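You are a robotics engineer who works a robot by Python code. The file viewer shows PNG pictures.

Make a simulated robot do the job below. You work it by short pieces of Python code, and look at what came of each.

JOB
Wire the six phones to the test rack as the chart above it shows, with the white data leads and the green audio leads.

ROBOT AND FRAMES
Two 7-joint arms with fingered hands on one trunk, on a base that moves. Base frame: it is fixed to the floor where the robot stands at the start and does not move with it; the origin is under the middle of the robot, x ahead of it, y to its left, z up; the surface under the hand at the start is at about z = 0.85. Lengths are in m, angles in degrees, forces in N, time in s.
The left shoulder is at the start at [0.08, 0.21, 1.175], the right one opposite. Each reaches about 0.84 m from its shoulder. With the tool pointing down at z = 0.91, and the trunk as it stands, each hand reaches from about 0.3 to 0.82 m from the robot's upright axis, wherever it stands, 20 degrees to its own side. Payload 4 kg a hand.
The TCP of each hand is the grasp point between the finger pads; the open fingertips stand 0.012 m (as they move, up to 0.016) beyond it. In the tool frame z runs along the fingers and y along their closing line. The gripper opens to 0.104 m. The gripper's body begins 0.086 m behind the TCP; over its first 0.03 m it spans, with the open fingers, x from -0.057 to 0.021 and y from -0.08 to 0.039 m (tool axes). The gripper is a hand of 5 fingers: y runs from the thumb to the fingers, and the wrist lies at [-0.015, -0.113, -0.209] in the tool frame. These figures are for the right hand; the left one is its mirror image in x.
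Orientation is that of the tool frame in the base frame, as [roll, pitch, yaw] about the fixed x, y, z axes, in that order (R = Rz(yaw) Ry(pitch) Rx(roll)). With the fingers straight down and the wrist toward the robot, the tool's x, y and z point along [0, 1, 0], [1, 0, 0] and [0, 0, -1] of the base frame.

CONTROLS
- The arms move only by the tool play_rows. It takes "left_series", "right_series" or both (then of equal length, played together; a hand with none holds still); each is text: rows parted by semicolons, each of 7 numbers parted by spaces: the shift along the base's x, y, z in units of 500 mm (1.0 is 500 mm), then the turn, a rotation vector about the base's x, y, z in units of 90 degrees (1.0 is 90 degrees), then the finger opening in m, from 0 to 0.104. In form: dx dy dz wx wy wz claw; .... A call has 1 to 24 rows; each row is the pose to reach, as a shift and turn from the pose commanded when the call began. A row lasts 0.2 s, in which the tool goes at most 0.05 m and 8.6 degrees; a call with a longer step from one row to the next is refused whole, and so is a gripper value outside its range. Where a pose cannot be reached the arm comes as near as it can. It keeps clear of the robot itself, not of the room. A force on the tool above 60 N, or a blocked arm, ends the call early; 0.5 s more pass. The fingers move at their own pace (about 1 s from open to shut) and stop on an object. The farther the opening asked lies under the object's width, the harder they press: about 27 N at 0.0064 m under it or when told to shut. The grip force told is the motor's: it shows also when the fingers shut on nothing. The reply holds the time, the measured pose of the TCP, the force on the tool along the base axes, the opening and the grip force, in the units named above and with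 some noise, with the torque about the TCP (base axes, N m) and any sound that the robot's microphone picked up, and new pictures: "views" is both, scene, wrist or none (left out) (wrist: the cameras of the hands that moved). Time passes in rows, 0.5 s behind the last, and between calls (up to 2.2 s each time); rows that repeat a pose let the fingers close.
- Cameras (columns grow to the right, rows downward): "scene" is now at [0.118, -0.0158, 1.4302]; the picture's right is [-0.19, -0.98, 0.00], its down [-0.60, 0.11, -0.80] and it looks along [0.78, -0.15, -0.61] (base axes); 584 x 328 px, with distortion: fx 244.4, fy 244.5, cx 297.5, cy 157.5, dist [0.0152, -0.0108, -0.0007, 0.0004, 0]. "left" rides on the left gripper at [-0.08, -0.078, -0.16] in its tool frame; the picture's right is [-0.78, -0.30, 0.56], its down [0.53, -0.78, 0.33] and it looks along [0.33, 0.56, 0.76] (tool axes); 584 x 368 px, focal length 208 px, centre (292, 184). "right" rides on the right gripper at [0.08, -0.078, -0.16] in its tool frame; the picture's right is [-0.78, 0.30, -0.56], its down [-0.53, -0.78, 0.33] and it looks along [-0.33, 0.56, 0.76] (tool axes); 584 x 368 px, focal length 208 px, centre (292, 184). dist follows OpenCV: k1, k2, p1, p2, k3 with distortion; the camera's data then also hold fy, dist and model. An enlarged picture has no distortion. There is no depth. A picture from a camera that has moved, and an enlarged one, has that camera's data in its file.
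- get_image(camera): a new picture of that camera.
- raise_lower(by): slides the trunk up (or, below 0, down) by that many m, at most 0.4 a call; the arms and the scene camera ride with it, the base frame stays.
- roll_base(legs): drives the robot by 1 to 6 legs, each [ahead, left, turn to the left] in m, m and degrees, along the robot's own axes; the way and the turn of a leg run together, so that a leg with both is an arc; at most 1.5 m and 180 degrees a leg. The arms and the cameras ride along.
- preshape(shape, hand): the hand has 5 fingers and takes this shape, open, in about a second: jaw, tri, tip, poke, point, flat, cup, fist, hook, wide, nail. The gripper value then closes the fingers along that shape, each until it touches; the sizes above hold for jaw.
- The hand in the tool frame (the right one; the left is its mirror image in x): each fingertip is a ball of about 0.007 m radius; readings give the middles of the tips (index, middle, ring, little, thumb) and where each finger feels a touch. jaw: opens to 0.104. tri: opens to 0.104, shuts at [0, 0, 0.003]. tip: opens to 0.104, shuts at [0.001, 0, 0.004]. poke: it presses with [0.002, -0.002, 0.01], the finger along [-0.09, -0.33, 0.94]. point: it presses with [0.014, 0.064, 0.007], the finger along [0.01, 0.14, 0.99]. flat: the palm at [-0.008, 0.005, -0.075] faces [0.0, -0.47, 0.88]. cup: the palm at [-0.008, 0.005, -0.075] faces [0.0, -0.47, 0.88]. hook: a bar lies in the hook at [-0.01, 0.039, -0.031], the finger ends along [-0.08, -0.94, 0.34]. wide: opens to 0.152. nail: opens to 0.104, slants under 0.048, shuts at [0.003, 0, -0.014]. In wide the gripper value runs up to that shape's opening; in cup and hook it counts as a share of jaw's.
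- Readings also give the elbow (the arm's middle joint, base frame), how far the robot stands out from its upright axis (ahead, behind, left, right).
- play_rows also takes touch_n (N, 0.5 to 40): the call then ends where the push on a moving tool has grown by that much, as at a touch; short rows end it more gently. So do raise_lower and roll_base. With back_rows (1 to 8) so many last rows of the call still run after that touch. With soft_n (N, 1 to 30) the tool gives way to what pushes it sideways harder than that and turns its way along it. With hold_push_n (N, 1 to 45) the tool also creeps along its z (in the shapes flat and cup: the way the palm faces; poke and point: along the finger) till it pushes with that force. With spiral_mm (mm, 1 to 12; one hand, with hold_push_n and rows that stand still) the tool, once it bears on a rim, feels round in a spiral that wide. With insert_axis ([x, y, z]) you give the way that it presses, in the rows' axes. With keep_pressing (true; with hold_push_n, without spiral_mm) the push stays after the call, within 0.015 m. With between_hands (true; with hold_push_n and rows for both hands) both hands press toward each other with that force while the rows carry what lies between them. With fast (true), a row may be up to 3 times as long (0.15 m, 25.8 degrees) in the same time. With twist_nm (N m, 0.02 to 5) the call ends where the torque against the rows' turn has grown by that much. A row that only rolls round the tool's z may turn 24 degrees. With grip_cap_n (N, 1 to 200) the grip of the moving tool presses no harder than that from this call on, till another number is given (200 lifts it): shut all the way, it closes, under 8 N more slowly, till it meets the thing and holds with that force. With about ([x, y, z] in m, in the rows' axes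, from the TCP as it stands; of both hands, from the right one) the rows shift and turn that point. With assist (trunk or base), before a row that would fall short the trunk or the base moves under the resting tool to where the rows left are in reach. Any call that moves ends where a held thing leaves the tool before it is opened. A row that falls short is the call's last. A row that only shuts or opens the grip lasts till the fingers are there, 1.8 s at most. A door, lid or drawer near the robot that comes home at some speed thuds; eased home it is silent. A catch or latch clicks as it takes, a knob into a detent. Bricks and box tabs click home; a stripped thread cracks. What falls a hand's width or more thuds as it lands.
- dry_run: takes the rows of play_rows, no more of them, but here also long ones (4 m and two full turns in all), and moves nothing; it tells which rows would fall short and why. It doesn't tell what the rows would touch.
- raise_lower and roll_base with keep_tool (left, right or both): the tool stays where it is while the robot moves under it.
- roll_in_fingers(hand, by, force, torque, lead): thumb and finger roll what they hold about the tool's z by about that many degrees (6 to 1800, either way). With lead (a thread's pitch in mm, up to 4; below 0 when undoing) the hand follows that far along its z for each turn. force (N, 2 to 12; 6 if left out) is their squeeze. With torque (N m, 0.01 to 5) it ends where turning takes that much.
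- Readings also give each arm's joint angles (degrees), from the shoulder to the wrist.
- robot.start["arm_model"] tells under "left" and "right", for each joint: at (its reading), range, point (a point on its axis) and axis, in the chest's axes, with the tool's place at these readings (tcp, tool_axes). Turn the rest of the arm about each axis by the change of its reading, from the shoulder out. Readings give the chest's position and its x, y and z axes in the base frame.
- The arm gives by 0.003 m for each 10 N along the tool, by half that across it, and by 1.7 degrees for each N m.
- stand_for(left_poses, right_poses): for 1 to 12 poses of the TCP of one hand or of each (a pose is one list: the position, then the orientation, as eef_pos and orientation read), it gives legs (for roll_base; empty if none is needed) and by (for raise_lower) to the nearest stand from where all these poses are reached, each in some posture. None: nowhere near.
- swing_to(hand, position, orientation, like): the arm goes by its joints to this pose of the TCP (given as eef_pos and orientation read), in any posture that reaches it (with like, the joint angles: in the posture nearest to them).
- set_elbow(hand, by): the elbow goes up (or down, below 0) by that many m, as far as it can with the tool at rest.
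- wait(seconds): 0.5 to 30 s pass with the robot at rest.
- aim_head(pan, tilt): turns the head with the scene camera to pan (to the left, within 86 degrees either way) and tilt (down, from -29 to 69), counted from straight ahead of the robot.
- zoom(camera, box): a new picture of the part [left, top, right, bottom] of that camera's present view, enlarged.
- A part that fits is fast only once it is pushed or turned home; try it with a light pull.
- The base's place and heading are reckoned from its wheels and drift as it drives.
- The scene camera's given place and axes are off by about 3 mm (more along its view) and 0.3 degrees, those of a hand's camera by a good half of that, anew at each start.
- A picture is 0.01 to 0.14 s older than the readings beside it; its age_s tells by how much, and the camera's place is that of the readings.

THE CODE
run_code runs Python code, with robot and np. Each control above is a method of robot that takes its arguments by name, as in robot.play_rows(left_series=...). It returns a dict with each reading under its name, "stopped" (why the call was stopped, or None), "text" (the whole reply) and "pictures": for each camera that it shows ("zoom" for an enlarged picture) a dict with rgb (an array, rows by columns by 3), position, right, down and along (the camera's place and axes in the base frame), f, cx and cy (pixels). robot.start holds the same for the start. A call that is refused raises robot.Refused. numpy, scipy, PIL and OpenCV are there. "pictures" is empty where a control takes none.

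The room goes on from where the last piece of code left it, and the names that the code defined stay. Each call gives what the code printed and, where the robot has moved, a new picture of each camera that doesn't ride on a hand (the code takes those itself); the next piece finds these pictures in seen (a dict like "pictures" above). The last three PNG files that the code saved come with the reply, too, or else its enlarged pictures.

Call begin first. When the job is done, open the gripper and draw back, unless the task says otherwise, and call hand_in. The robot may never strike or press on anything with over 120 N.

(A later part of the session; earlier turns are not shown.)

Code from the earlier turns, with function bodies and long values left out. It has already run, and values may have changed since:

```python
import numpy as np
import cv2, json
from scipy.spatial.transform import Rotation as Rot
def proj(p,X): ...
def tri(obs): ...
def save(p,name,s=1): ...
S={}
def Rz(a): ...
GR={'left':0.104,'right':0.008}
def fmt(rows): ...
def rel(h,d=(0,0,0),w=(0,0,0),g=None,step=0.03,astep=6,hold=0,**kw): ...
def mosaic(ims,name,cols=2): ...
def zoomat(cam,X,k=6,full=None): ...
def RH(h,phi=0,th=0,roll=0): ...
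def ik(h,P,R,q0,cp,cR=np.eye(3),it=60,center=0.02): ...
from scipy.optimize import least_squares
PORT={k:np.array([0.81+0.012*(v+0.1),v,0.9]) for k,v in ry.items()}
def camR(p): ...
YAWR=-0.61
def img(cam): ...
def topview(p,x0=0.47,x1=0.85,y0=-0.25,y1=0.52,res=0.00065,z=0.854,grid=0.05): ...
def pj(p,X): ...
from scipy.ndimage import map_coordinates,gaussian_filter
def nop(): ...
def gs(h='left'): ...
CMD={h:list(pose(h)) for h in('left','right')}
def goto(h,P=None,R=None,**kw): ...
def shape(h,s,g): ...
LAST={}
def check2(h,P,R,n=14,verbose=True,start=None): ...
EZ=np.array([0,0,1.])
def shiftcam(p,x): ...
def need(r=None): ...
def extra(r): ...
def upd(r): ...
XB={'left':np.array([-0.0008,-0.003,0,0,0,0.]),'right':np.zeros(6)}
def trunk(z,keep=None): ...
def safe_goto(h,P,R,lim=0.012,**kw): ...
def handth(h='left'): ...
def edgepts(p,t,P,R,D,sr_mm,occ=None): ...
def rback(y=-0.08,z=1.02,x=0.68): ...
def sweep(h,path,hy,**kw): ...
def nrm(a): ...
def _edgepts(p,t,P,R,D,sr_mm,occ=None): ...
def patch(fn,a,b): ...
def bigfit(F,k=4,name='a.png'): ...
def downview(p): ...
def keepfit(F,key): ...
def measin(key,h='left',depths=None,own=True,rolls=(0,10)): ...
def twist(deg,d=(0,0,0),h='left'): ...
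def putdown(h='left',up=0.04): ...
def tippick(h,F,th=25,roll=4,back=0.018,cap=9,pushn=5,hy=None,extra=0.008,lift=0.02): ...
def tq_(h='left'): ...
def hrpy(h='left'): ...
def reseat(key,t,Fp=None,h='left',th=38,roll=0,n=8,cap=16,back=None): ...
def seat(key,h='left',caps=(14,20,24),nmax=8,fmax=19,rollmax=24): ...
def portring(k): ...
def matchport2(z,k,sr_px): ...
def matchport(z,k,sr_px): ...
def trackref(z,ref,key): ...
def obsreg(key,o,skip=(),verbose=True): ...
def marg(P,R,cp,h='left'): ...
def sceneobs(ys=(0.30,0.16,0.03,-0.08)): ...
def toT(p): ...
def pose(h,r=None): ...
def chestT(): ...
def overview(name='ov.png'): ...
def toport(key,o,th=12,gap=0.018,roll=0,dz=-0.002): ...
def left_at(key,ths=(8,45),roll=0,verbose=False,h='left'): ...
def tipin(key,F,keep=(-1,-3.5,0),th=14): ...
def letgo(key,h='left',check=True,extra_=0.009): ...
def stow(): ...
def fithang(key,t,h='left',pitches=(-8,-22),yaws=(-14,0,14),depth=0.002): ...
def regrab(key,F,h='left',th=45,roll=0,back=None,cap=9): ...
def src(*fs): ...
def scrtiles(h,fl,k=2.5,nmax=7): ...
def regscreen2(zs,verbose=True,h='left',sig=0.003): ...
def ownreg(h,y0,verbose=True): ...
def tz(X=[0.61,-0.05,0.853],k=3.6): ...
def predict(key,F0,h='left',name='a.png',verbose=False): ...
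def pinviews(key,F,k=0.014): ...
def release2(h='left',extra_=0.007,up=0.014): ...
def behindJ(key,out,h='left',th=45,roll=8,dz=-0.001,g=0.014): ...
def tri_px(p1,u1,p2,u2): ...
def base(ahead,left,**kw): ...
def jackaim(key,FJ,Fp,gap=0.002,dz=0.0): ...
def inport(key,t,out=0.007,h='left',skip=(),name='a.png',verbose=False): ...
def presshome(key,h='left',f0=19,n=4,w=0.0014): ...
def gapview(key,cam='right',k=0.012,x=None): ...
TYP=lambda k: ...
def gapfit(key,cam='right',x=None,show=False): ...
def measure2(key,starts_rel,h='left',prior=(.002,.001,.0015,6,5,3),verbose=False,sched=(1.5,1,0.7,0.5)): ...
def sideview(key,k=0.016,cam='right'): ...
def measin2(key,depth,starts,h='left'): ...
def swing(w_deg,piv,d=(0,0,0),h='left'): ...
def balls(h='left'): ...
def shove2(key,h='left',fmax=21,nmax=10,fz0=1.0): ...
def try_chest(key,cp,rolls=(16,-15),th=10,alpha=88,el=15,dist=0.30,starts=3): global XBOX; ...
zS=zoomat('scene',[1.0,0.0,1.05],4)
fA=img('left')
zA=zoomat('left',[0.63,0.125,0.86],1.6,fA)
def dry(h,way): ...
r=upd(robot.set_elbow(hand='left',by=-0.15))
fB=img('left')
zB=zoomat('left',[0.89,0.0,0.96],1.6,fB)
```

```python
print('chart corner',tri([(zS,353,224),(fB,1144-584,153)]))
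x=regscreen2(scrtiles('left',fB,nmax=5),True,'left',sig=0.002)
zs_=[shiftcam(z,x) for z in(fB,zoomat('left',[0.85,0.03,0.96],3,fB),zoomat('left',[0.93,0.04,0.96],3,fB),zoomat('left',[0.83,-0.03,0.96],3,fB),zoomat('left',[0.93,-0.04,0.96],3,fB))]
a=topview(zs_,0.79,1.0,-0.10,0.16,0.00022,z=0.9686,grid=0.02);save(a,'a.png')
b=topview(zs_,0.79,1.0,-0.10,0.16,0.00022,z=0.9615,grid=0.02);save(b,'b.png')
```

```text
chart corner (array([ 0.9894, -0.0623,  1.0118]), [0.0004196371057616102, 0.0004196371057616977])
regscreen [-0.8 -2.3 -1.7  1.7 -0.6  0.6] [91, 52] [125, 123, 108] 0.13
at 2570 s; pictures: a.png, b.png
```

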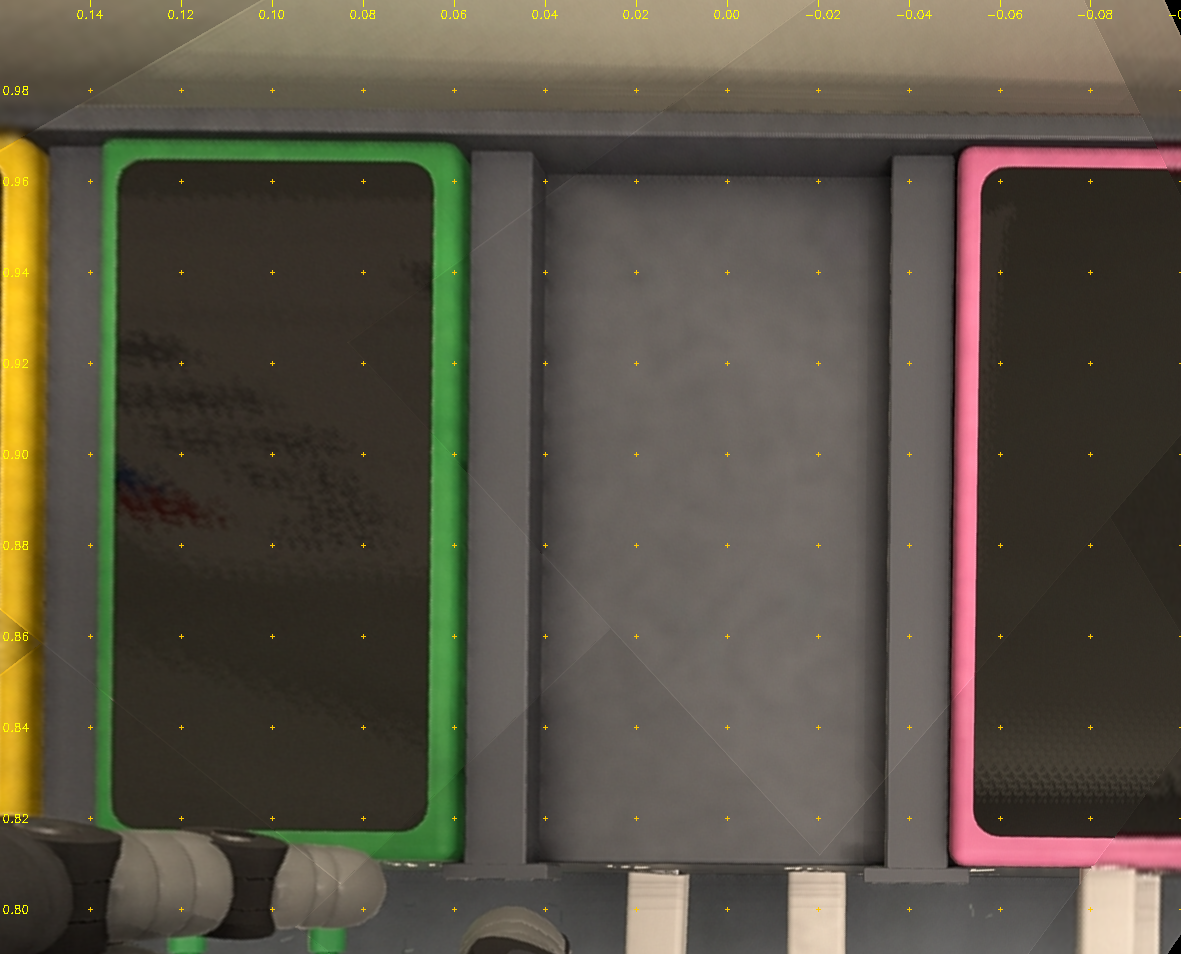

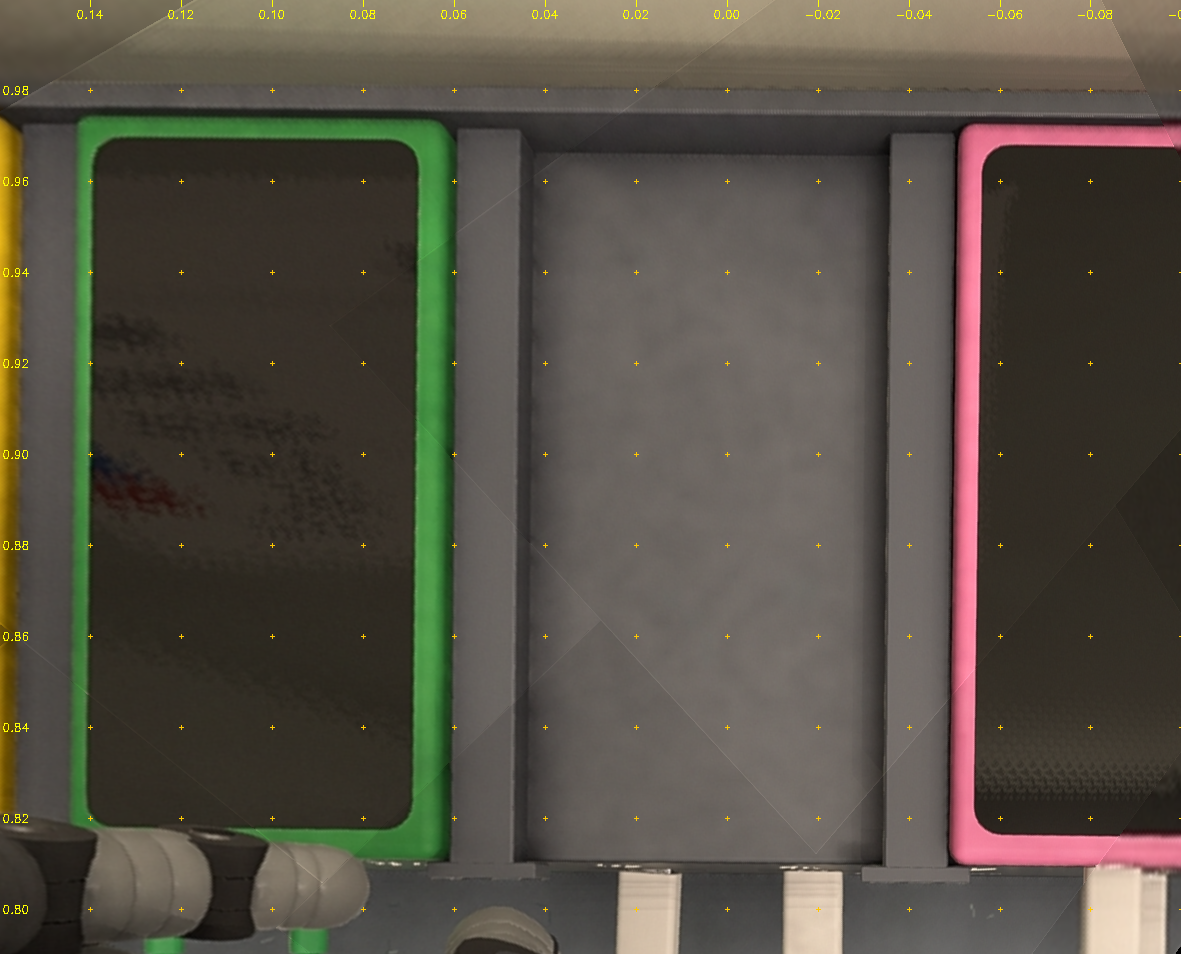

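```python
def phpts(P,R):
    X=[];N=[];T=[]
    for s in np.arange(-0.064,0.0641,0.004):
        for sg in(1,-1): X.append([s,sg*0.0348,0]);N.append([0,sg,0])
    for s in np.arange(-0.026,0.0261,0.003):
        for sg in(1,-1): X.append([sg*0.0735,s,0]);N.append([sg,0,0])
    X=np.array(X);N=np.array(N,float);return P+X@R.T,N@R.T,np.cross(N,EZ)@R.T
def phedges(z,P,R,sr_mm):
    X,N,Tn=phpts(P,R);U=pj(z,X);H,W=z['rgb'].shape[:2];ch=gaussian_filter(z['rgb'].astype(np.float32).min(2),0.8);out=[]
    for i in np.where((U[:,0]>8)&(U[:,0]<W-8)&(U[:,1]>8)&(U[:,1]<H-8))[0]:
        t=proj(z,X[i]+Tn[i]*0.001)-U[i];n=np.array([t[1],-t[0]])/np.linalg.norm(t)
        if n@(proj(z,X[i]+N[i]*0.001)-U[i])<0:n=-n
        ppm=z['f']/((X[i]-z['position'])@z['along'])/1000;ss=np.arange(-sr_mm*ppm-1,sr_mm*ppm+1,0.5);pts=U[i]+ss[:,None]*n
        v=map_coordinates(ch,[pts[:,1],pts[:,0]],order=1,mode='nearest');gr=np.gradient(v)*2;j=gr.argmax()
        if gr[j]>14 and 0<j<len(ss)-1: out.append((i,n,pts[j],1/ppm))
    return out
def fitphone(zs,P,R,sched=(7,4,2,1),pri=(0.01,0.01,0.004,0.08,0.08,0.1),name='a.png',w=None):
    x=np.zeros(6);P0,R0=np.array(P),R;PR=lambda x:(P0+x[:3],Rot.from_rotvec(x[3:]).as_matrix()@R0);w=w or [1]*len(zs)
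    for sr in sched:
        E=[phedges(z,*PR(x),sr) for z in zs]
        def res(x):
            X=phpts(*PR(x))[0];r=[]
            for z,e,k in zip(zs,E,w):
                if e: r.append(k*((pj(z,X[[a[0] for a in e]])-np.array([a[2] for a in e]))*np.array([a[1] for a in e])).sum(1)*np.array([a[3] for a in e])/0.3)
            r=np.concatenate(r);c=max(1,sr/1.5);return np.r_[np.sign(r)*c*np.sqrt(np.log1p((r/c)**2)),x/np.array(pri)]
        s=least_squares(res,x,x_scale=[.001]*3+[.01]*3);x=s.x
    P,R=PR(x);ims=[]
    for z,e in zip(zs,E):
        im=z['rgb'].copy()
        for u in pj(z,phpts(P,R)[0]): cv2.circle(im,(int(round(u[0])),int(round(u[1]))),1,(255,0,0),-1)
        ims.append(im)
    print('phone',P.round(4),Rot.from_matrix(R).as_euler('xyz',degrees=True).round(2),[len(e) for e in E],'rms',round(float(np.sqrt(np.mean(s.fun[:-6]**2))*0.3),2))
    LAST['ph']=ims
    if name: mosaic(ims,name)
    return P,R
nop()
safe_goto('left',(0.70,0.07,1.01),RH('left',-35,10));rel('left',g=0.03,grip_cap_n=20);shape('left','jaw',0.100)
safe_goto('left',(0.62,0.13,0.95),RH('left',-59,3),hold=1);gs();print(S['left_fingertips'],S['left_joint angles'])
fl,xl=ownreg('left',0.1);print(xl)
zl=shiftcam(zoomat('left',[0.63,0.115,0.87],2,fl),xl)
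zr=zoomat('right',[0.63,0.12,0.87],4)
PP,PR_=fitphone([zl],[0.627,0.118,0.871],Rz(-59),name=None);mosaic(LAST['ph']+[fl['rgb'],zr['rgb'],tz([0.63,0.12,0.87],4)],'a.png')
```

```text
P [0.6189 0.1306 0.9505] F [ 0.4 -0.2 -0.4] w 0.0963 g 0.0 I [-0.0061, 0.0571, 0.0035] T [0.0005, -0.0581, 0.0019] touch [None, None, None, None, None]
[[-0.0061, 0.0571, 0.0035], [0.0104, 0.0568, 0.0041], [0.0278, 0.0583, 0.0002], [0.0433, 0.0559, -0.0181], [0.0005, -0.0581, 0.0019]] [-59.8, -19.5, 65.2, 117.3, 1.2, -75.1, 33.9]
reg [-1.9  0.4 -0.6  1.3  1.7  2. ] D:0.03 greenC:0.00 greenJ:0.02 2:0.02 D:0.04 greenC:0.03 greenJ:0.04
[-0.0019  0.0004 -0.0006  0.0013  0.0017  0.002 ]
phone [0.6274 0.1209 0.8705] [ -0.51   1.94 -57.94] [77] rms 0.1
at 2575 s; pictures: scene, a.png
```

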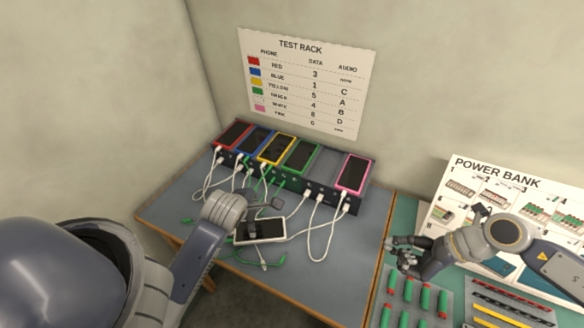

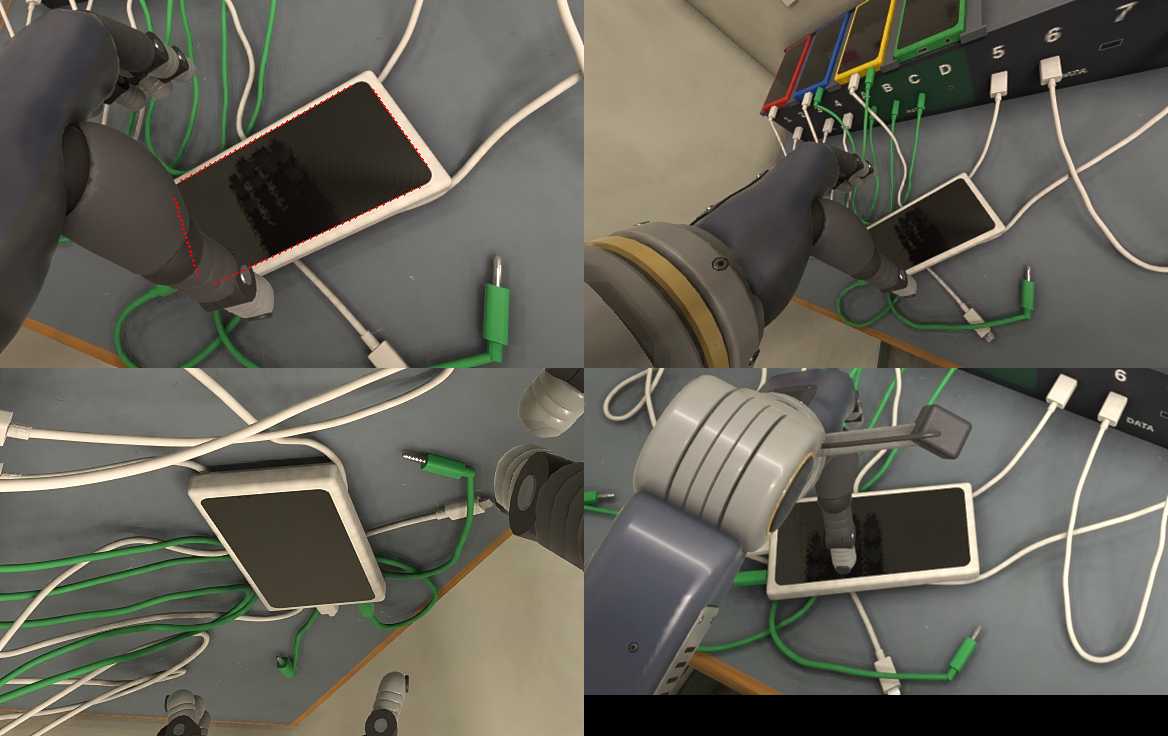

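```python
nop()
def camoff(fl,xl,h='left'):
    zl=shiftcam(fl,xl);dR=camR(zl)@camR(fl).T;return zl['position']+dR@(pose(h)[0]-fl['position'])-CMD[h][0]
off=camoff(fl,xl);print(off)
Rg=RH('left',-57.9,3)
G=PP+PR_@np.array([-0.019,0,-0.0067+0.0013])-Rg@np.array([0,-0.0005,0.0035])-off;print(G)
goto('left',G+[0,0,0.035],Rg,g=0.097,step=0.015,hold=1);gs()
goto('left',G,Rg,step=0.004,touch_n=3);rel('left',hold=2);gs();print(S['left_fingertips'])
mosaic([zoomat('left',G,2.5)['rgb'],zoomat('right',G,5)['rgb'],tz(G,5)],'a.png')
```

```text
[-0.0035  0.0013 -0.    ]
[0.621  0.1363 0.8692]
 P [0.6188 0.1369 0.9057] F [-1.1 -0.1 -0.2] w 0.0976 g 0.0 I [-0.0056, 0.0544, 0.0043] T [0.0006, -0.0559, 0.0021] touch [None, None, None, None, None]
 P [0.619  0.1363 0.8702] F [ 0.1  0.  -0.1] w 0.0976 g 0.1 I [-0.0056, 0.0544, 0.0043] T [0.0006, -0.0559, 0.0021] touch [None, None, None, None, None]
[[-0.0056, 0.0544, 0.0043], [0.0113, 0.0556, 0.0038], [0.0286, 0.056, -0.0007], [0.0423, 0.0549, -0.0177], [0.0006, -0.0559, 0.0021]]
at 2580 s; pictures: scene, a.png
```

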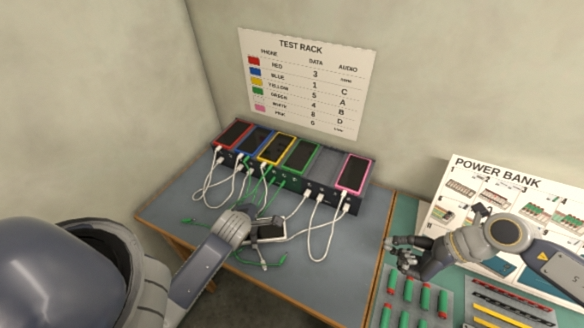

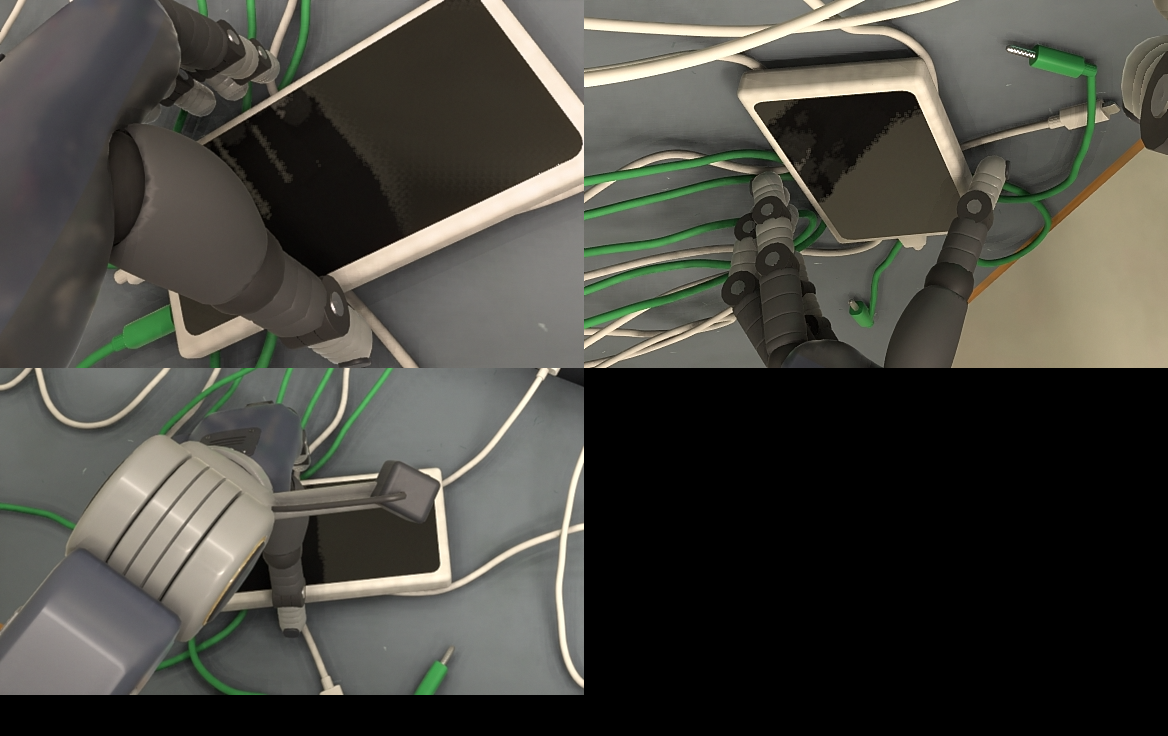

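```python
nop()
rel('left',(0,0,-0.0008),hold=1)
rel('left',g=0.084,hold=1,grip_cap_n=8);rel('left',g=0.06,hold=3,grip_cap_n=8);gs()
rel('left',g=0.06,hold=3,grip_cap_n=22);gs();print(S['left_fingertips'])
rel('left',(0,0,0.012),step=0.003,hold=3);gs()
fl=img('left');zl=shiftcam(zoomat('left',PP+[0,0,0.012]+PR_[:,0]*0.02,1.8,fl),xl)
P1,R1=fitphone([zl],PP+[0,0,0.011],PR_,name=None)
mosaic(LAST['ph']+[zoomat('right',G,5)['rgb'],tz(G,5)],'a.png')
```

```text
P [0.6193 0.1358 0.8697] F [-0.3 -0.3 -0.2] w 0.0864 g 7.5 I [-0.0053, 0.0483, 0.0057] T [0.0, -0.0452, 0.004] touch [[-0.006, 0.0404, 0.001], [0.0122, 0.0406, 0.0037], [0.0262, 0.0409, -0.0001], None, [-0.0002, -0.0387, 0.0041]]
 P [0.6188 0.1366 0.8699] F [-0.6 -0.4  0.2] w 0.0824 g 21.0 I [-0.0051, 0.0469, 0.0059] T [-0.0022, -0.0427, 0.0041] touch [[-0.0061, 0.0423, 0.0006], [0.0112, 0.0415, 0.0027], [0.0274, 0.0422, -0.0001], None, [-0.0008, -0.0382, 0.0038]]
[[-0.0051, 0.0469, 0.0059], [0.0106, 0.0464, 0.0031], [0.0277, 0.0459, 0.0], [0.0426, 0.0448, -0.0135], [-0.0022, -0.0427, 0.0041]]
 P [0.6192 0.1367 0.8818] F [ 0.2 -0.4 -2.6] w 0.0824 g 22.0 I [-0.0051, 0.0469, 0.0059] T [-0.0001, -0.042, 0.0043] touch [[-0.0056, 0.0422, 0.0012], [0.0108, 0.0417, 0.004], [0.0271, 0.0417, -0.0004], None, [0.0005, -0.0373, 0.0045]]
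phone [0.6303 0.1233 0.8845] [ -1.79   0.62 -57.25] [70] rms 0.1
at 2586 s; pictures: scene, a.png
```

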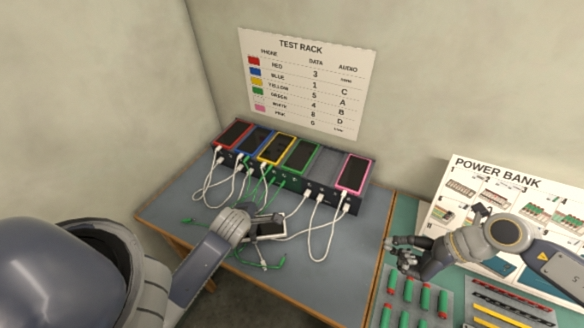

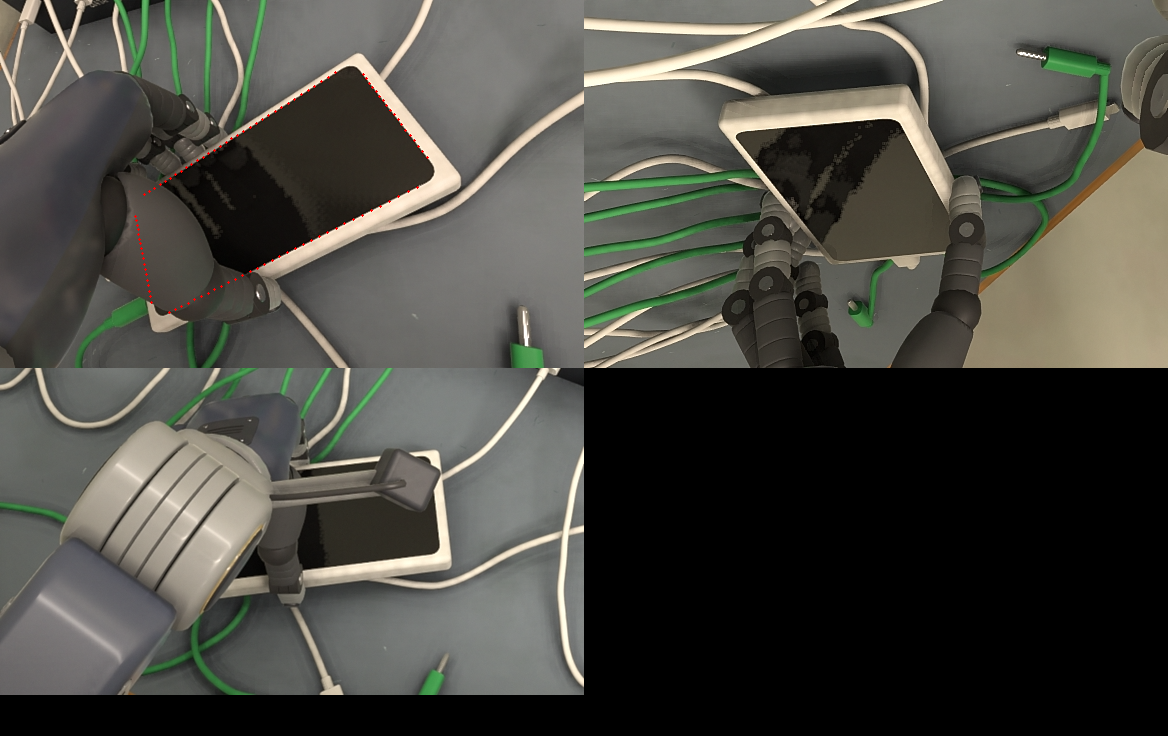

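```python
nop()
rel('left',(0.0,-0.012,0.022),step=0.004,touch_n=4);rel('left',hold=2);gs();i1=zoomat('right',[0.62,0.11,0.88],3.5)['rgb']
if not S['stopped']: rel('left',(0.0,-0.02,0.03),step=0.005,touch_n=4);rel('left',hold=2);gs()
mosaic([i1,zoomat('right',[0.62,0.11,0.89],3.5)['rgb'],img('left')['rgb'],tz([0.62,0.11,0.88],3.5)],'a.png')
```

```text
P [0.6175 0.1254 0.9035] F [-0.1 -0.1 -2.6] w 0.0824 g 22.1 I [-0.0051, 0.0469, 0.0059] T [-0.0001, -0.042, 0.0043] touch [[-0.0066, 0.0419, 0.0015], [0.0107, 0.042, 0.0037], [0.0277, 0.0427, 0.0], None, [-0.0006, -0.0385, 0.0041]]
 P [0.6191 0.1039 0.9336] F [ 0.1  0.  -2. ] w 0.0817 g 22.3 I [-0.0056, 0.0463, 0.0064] T [-0.0001, -0.042, 0.0043] touch [[-0.0062, 0.0422, 0.0005], [0.0105, 0.0411, 0.0041], [0.0273, 0.0427, -0.0001], None, [0.0, -0.038, 0.004]]
at 2591 s; pictures: scene, a.png
```

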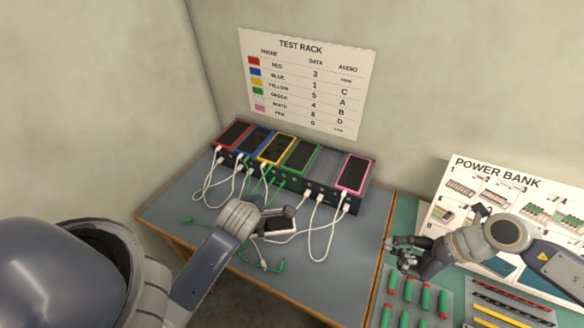

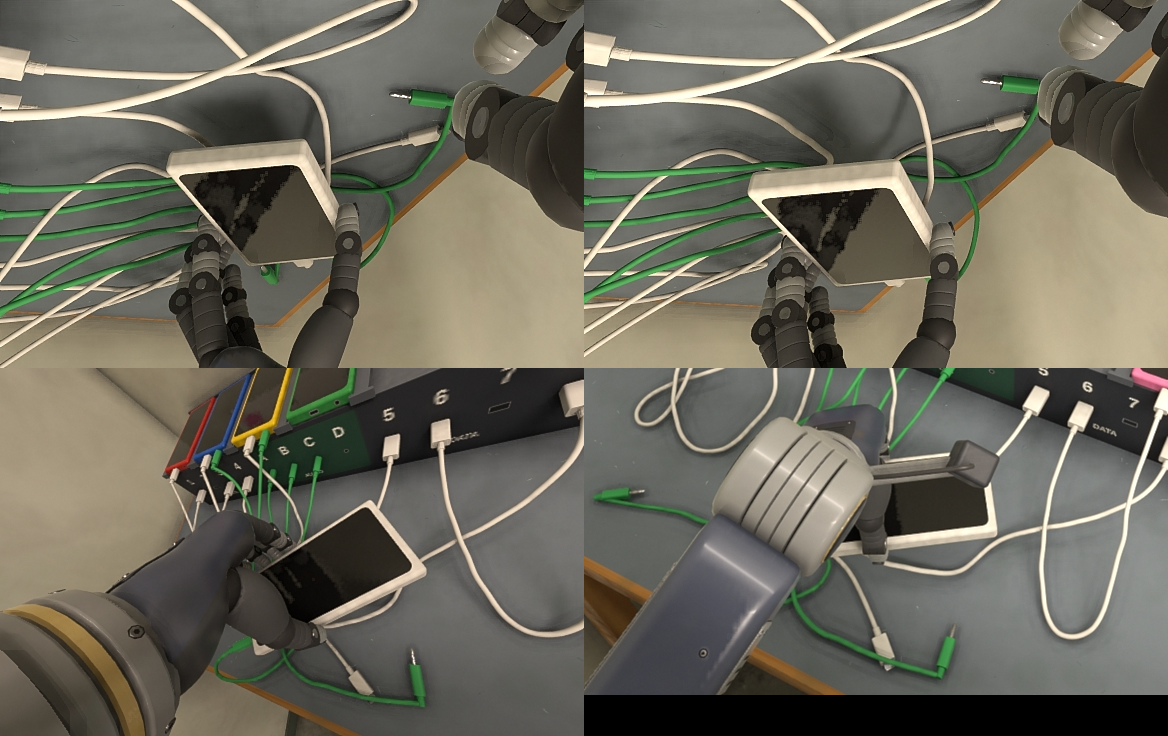

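```python
nop();ims=[]
for P,hy in(((0.63,0.075,0.965),-48),((0.655,0.045,0.99),-30),((0.70,0.02,1.0),-12)):
    W,q=check2('left',P,RH('left',hy,3))
    if W[0]>0.003 or W[3]<0.015: break
    goto('left',P,RH('left',hy,3),step=0.006,astep=2.5,touch_n=5)
    if S['stopped']: break
    rel('left',hold=2);gs();ims.append(zoomat('right',[0.64,0.05,0.91],2.6)['rgb'])
mosaic(ims+[img('left')['rgb']],'a.png');print(S['left_joint angles'])
```

```text
check2 left err 0.0000 marg 29 env 0.071 other 0.188 q [-36.  -3.  33. 117. -22. -86.  42.]
 P [0.6282 0.075  0.9666] F [-0.3 -0.1 -2.6] w 0.0841 g 22.2 I [-0.0047, 0.0475, 0.006] T [-0.0006, -0.0416, 0.0034] touch [[-0.0059, 0.0423, 0.0004], [0.01, 0.0419, 0.004], [0.027, 0.0419, 0.0007], None, [-0.0011, -0.0373, 0.0042]]
check2 left err 0.0000 marg 20 env 0.103 other 0.175 q [-61.  17.  55. 109. -46. -94.  51.]
 P [0.6535 0.0449 0.99  ] F [ 0.2  0.1 -2.4] w 0.0825 g 22.4 I [-0.0052, 0.0474, 0.0045] T [-0.0006, -0.0416, 0.0034] touch [[-0.0066, 0.0428, 0.0021], [0.0115, 0.0432, 0.0039], [0.0273, 0.0414, 0.0004], None, [-0.001, -0.0372, 0.0042]]
check2 left err 0.0000 marg 22 env 0.095 other 0.146 q [-66.  55.  82.  91. -85. -75.  60.]
 P [0.6989 0.0208 1.001 ] F [-0.4  0.5 -2.4] w 0.0825 g 21.9 I [-0.0052, 0.0474, 0.0045] T [0.0003, -0.042, 0.0033] touch [[-0.0059, 0.0427, 0.0011], [0.0113, 0.0429, 0.0038], [0.0282, 0.0432, 0.0004], None, [0.0002, -0.0378, 0.0041]]
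[-53.6, 34.6, 50.6, 92.5, -63.6, -97.5, 65.9]
at 2602 s; pictures: scene, a.png
```

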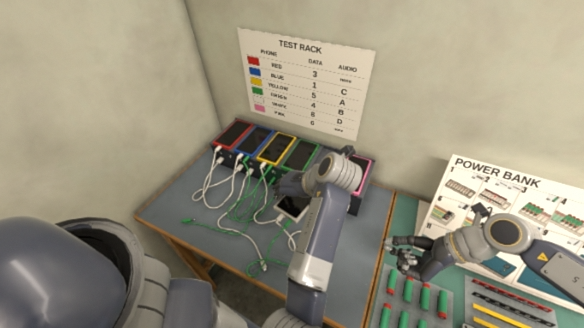

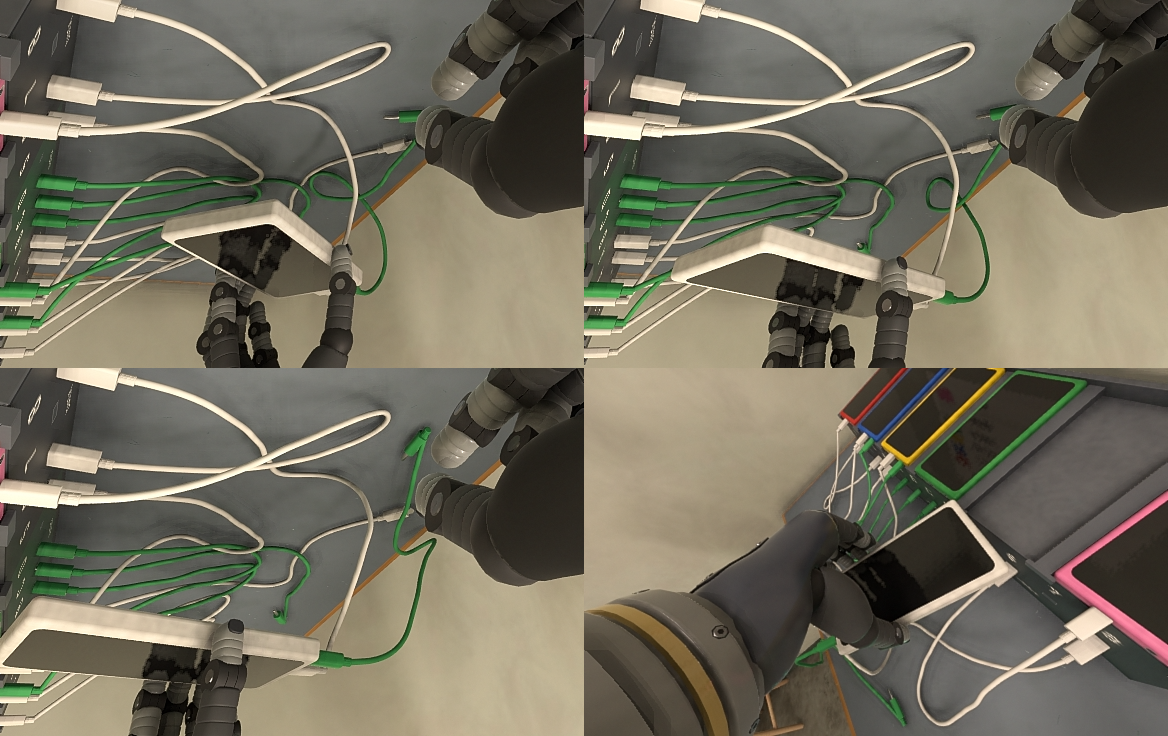

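```python
nop()
trunk(1.295,keep='both');print(chestT()[0],pose('left')[0],pose('right')[0],S['left_joint angles'])
dry('left',[((0.78,0.008,1.0),RH('left',-1,3)),((0.872,0.006,0.995),RH('left',-1,3)),((0.872,0.006,0.966),RH('left',-1,3))])
check2('left',(0.872,0.006,0.966),RH('left',-1,3))
for P,hy in(((0.76,0.01,1.0),-3),((0.82,0.006,1.0),-1.2)):
    goto('left',P,RH('left',hy,3),step=0.006,astep=2.5,touch_n=4)
    if S['stopped']: break
    rel('left',hold=2);gs()
mosaic([zoomat('right',[0.72,0.0,0.92],1.8)['rgb'],zoomat('right',[0.85,0.0,0.97],2.2)['rgb'],img('left')['rgb'],tz([0.7,0.0,0.9],2.5)],'a.png');print(S['left_joint angles'])
```

```text
[ 0.2194 -0.1844  1.2963] [0.6979 0.0187 1.0011] [ 0.6645 -0.2307  1.003 ] [-52.6, 38.5, 49.1, 94.9, -67.0, -100.2, 61.2]
every row is in reach
left fingertips at the last pose, as now bent (base frame): [[0.851, -0.225, 0.961], [0.835, -0.22, 0.962], [0.819, -0.215, 0.965], [0.803, -0.211, 0.978], [0.816, -0.308, 0.962]]
check2 left err 0.0000 marg 23 env -0.012 other 0.115 q [-25.  71.  61.  26. -93. -85.  96.]
 P [0.7602 0.0113 0.9989] F [-0.1 -0.3 -2.5] w 0.0837 g 21.8 I [-0.0054, 0.0466, 0.0055] T [0.0003, -0.042, 0.0033] touch [[-0.0057, 0.0417, 0.0025], [0.0115, 0.0413, 0.0049], [0.027, 0.0419, -0.0003], None, [0.0005, -0.0381, 0.0039]]
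 P [0.8187 0.007  0.9999] F [-0.3  0.1 -2.3] w 0.0837 g 21.8 I [-0.0054, 0.0466, 0.0055] T [0.0003, -0.042, 0.0033] touch [[-0.0055, 0.0417, 0.002], [0.0109, 0.0423, 0.0037], [0.0274, 0.0423, -0.0007], None, [-0.0002, -0.0384, 0.0036]]
[-33.6, 59.4, 43.7, 54.4, -74.5, -95.5, 82.9]
at 2611 s; pictures: scene, a.png
```

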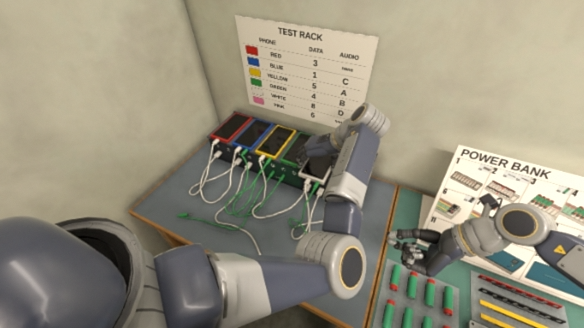

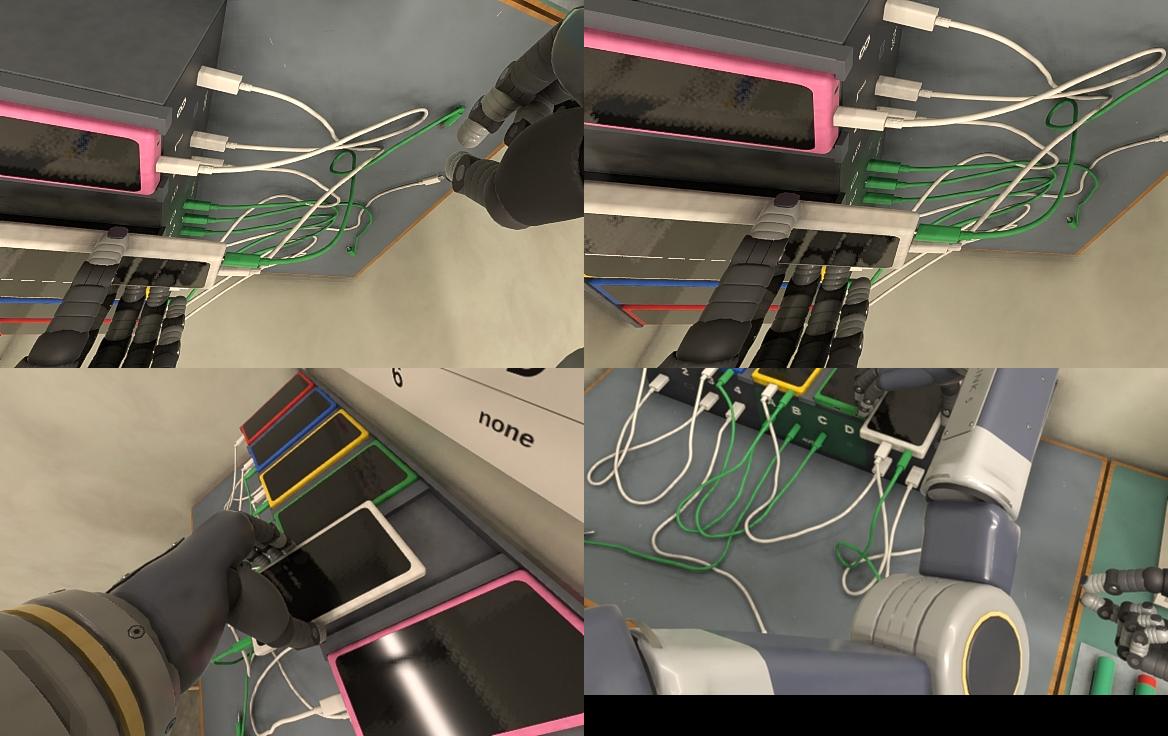

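```python
RY=Rz(YAWR)
def scrc(ph): return PORT[ph+'C']+RY@np.array([0.0801,-0.004,0.0067])
def phedges2(z,P,R,sr_mm):
    q=dict(z,rgb=np.repeat(z['rgb'].max(2)[...,None],3,2));return phedges(q,P,R,sr_mm)
def regph(zs,phs=('pink','green','yellow'),x0=None,sched=(4,2,1,0.7)):
    x=np.array(XB['left'] if x0 is None else x0,float);xa=x.copy()
    for sr in sched:
        E=[(z,phpts(scrc(p),RY)[0],phedges2(shiftcam(z,x),scrc(p),RY,sr)) for z in zs for p in phs];c=max(1,sr)
        def res(x):
            r=np.concatenate([((pj(shiftcam(z,x),X[[a[0] for a in e]])-np.array([a[2] for a in e]))*np.array([a[1] for a in e])).sum(1)*np.array([a[3] for a in e])/0.3 for z,X,e in E if e])
            return np.r_[np.sign(r)*c*np.sqrt(np.log1p((r/c)**2)),(x[:3]-xa[:3])/0.002,x[3:]/0.003]
        s=least_squares(res,x,x_scale=0.001);x=s.x
    print('regph',(x*1000).round(1),[len(e[2]) for e in E],round(float(np.sqrt(np.mean(s.fun[:-6]**2))*0.3),2));return x
def phonenow(Pg,Rg=None,name='a.png'):
    fl=img('left');zs=[zoomat('left',X,2.5,fl) for X in(scrc('pink')+[-0.035,0.01,0],scrc('pink')+[0.04,0.015,0],scrc('green')+[0.03,0,0],Pg+[0.04,0,0],Pg+[-0.02,0,0])]
    x=regph(zs[:4]);zz=[shiftcam(z,x) for z in zs]
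    P,R=fitphone(zz[3:],Pg,RY if Rg is None else Rg,name=None);T=scrc('white')
    print('  to pocket mm',(RY.T@(P-T)*1000).round(1),'rpy',Rot.from_matrix(RY.T@R).as_euler('xyz',degrees=True).round(2));LAST['phv']=zz
    if name: mosaic(LAST['ph']+[fl['rgb']],name)
    return P,R
Pg=pose('left')[0]+[0.018,-0.001,0.002]
P1,R1=phonenow(Pg)
```

```text
regph [-2.5 -2.8 -0.9  4.3 -3.5  0.1] [43, 0, 0, 38, 0, 0, 0, 74, 102, 13, 32, 14] 0.19
phone [0.8372 0.0091 1.    ] [-0.34  0.63 -0.5 ] [69, 60] rms 0.08
  to pocket mm [-53.    3.1  31.3] rpy [-0.34  0.63  0.11]
at 2611 s; pictures: a.png
```

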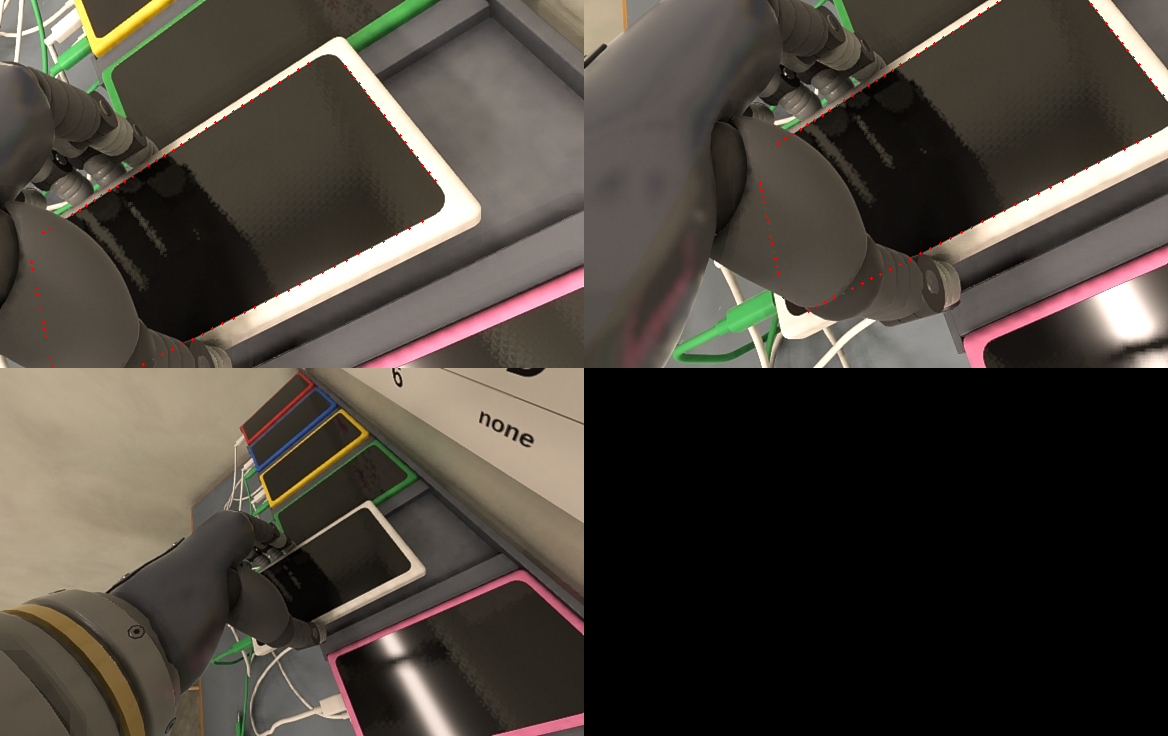

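```python
nop()
d=scrc('white')+[-0.001,0,0.016]-P1
rel('left',d*[1,1,0.5],step=0.004,touch_n=3);need();rel('left',d*[0,0,0.5],step=0.003,touch_n=3);need();rel('left',hold=2);gs()
P1,R1=phonenow(P1+d,R1,name=None)
mosaic(LAST['ph']+[img('left')['rgb'],zoomat('right',[0.84,0.0,0.97],4)['rgb']],'a.png');print(S['left_joint angles'])
```

```text
P [0.8725 0.0045 0.9839] F [-0.2  0.1 -2.6] w 0.0824 g 22.2 I [-0.0054, 0.0466, 0.0055] T [-0.0004, -0.042, 0.0045] touch [[-0.0065, 0.043, 0.0026], [0.0115, 0.0433, 0.0038], [0.0277, 0.0422, -0.0002], None, [0.0003, -0.037, 0.0031]]
regph [-3.2 -2.8 -1.   2.  -5.  -1.8] [41, 0, 0, 44, 0, 0, 0, 64, 95, 11, 37, 15] 0.14
phone [0.8883 0.0056 0.9868] [-1.31  0.1  -0.86] [69, 62] rms 0.07
  to pocket mm [-1.9  0.2 18.2] rpy [-1.31  0.1  -0.25]
[-24.1, 68.0, 41.6, 30.6, -75.1, -90.8, 93.8]
at 2616 s; pictures: scene, a.png
```

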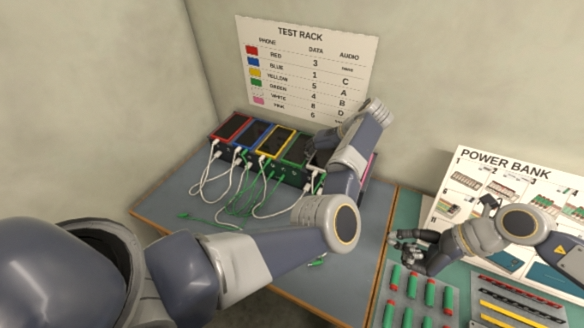

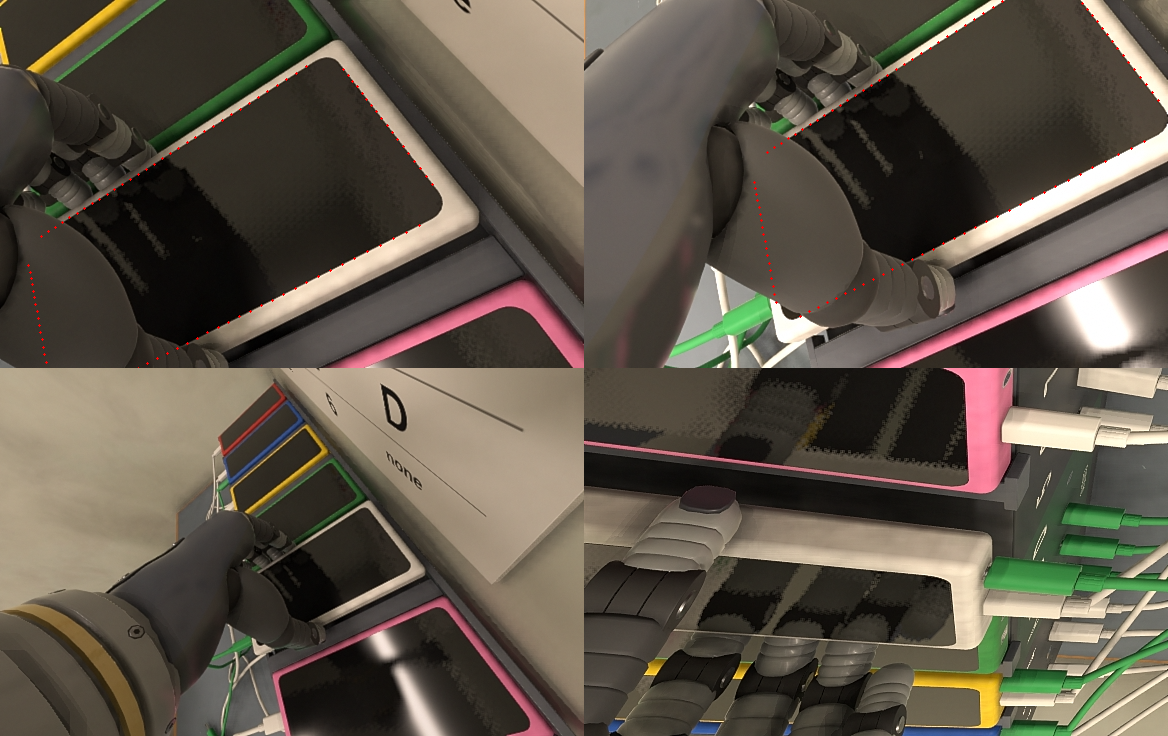

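```python
nop()
swing((1.0,0,0.2),P1-[0,0,0.007],d=(0.0014,-0.0002,-0.003))
rel('left',(0,0,-0.005),step=0.002,touch_n=2.5);rel('left',hold=2);gs()
P1,R1=phonenow(P1+[0.0014,0,-0.008],RY,name=None)
mosaic(LAST['ph']+[zoomat('left',[0.95,-0.02,0.97],4)['rgb'],zoomat('right',[0.82,0.0,0.97],6)['rgb']],'a.png')
```

```text
swing F [-0.   0.1 -2.4] 
 P [0.8733 0.0031 0.9758] F [-0.1  0.2 -1.6] w 0.0835 g 21.7 I [-0.0054, 0.0466, 0.0055] T [-0.0004, -0.042, 0.0045] touch [[-0.0058, 0.0431, 0.0016], [0.0111, 0.0412, 0.0042], [0.0279, 0.042, 0.0006], None, [0.0001, -0.0383, 0.0041]]
regph [-3.1 -2.  -0.5  2.6 -6.2 -0. ] [41, 0, 0, 43, 0, 0, 0, 66, 99, 11, 39, 17] 0.14
phone [0.89   0.0051 0.9777] [ 0.61  0.43 -0.68] [68, 62] rms 0.07
  to pocket mm [-0.2 -0.3  9. ] rpy [ 0.61  0.43 -0.07]
at 2618 s; pictures: scene, a.png
```

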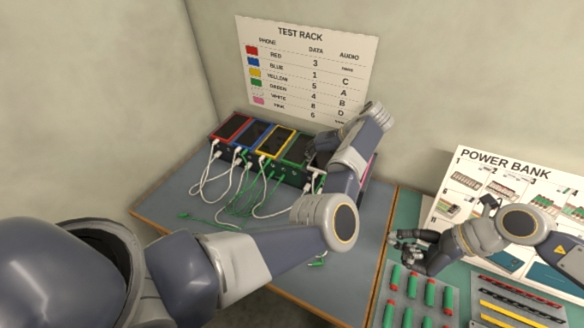

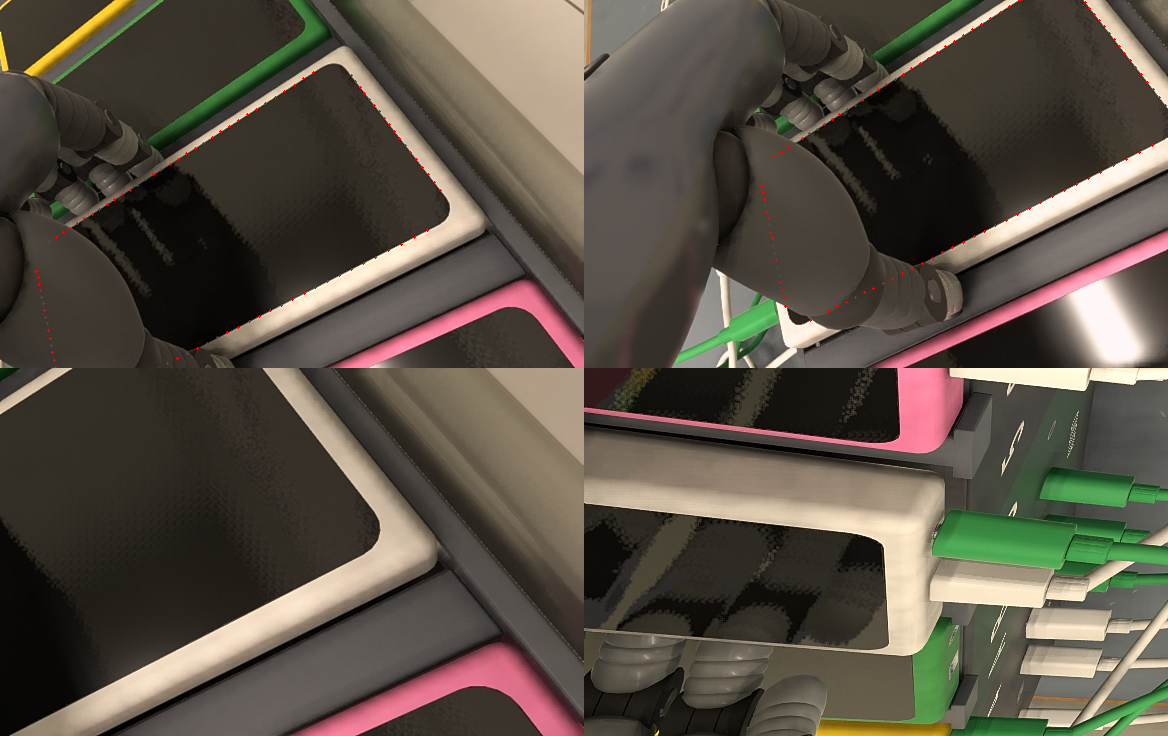

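```python
nop()
rel('left',(0,0.0002,-0.008),step=0.001,touch_n=4);rel('left',hold=3);gs()
P1,R1=phonenow(P1+[0,0,-0.004],RY,name=None)
mosaic(LAST['ph']+[zoomat('left',[0.95,-0.02,0.97],4)['rgb'],zoomat('right',[0.83,0.0,0.97],5)['rgb']],'a.png')
```

```text
STOP stopped in row 4 (left hand): the force on the tool changed by as much as was asked; the commanded pose now lies on the row's line, as far along as the tool got
 P [0.8735 0.0031 0.9757] F [-0.5  0.4 -0.2] w 0.0835 g 21.6 I [-0.0054, 0.0466, 0.0055] T [-0.0004, -0.042, 0.0045] touch [[-0.005, 0.0429, 0.0018], [0.0104, 0.0423, 0.0047], [0.0286, 0.0418, -0.0001], None, [-0.0002, -0.0389, 0.0042]]
regph [-2.9 -2.1 -0.6  2.5 -5.1 -0.1] [41, 0, 0, 43, 0, 0, 0, 65, 99, 12, 35, 13] 0.14
phone [0.8903 0.0051 0.9773] [ 0.5   0.83 -0.58] [68, 62] rms 0.07
  to pocket mm [ 0.1 -0.3  8.7] rpy [0.5  0.83 0.03]
at 2621 s; pictures: scene, a.png
```

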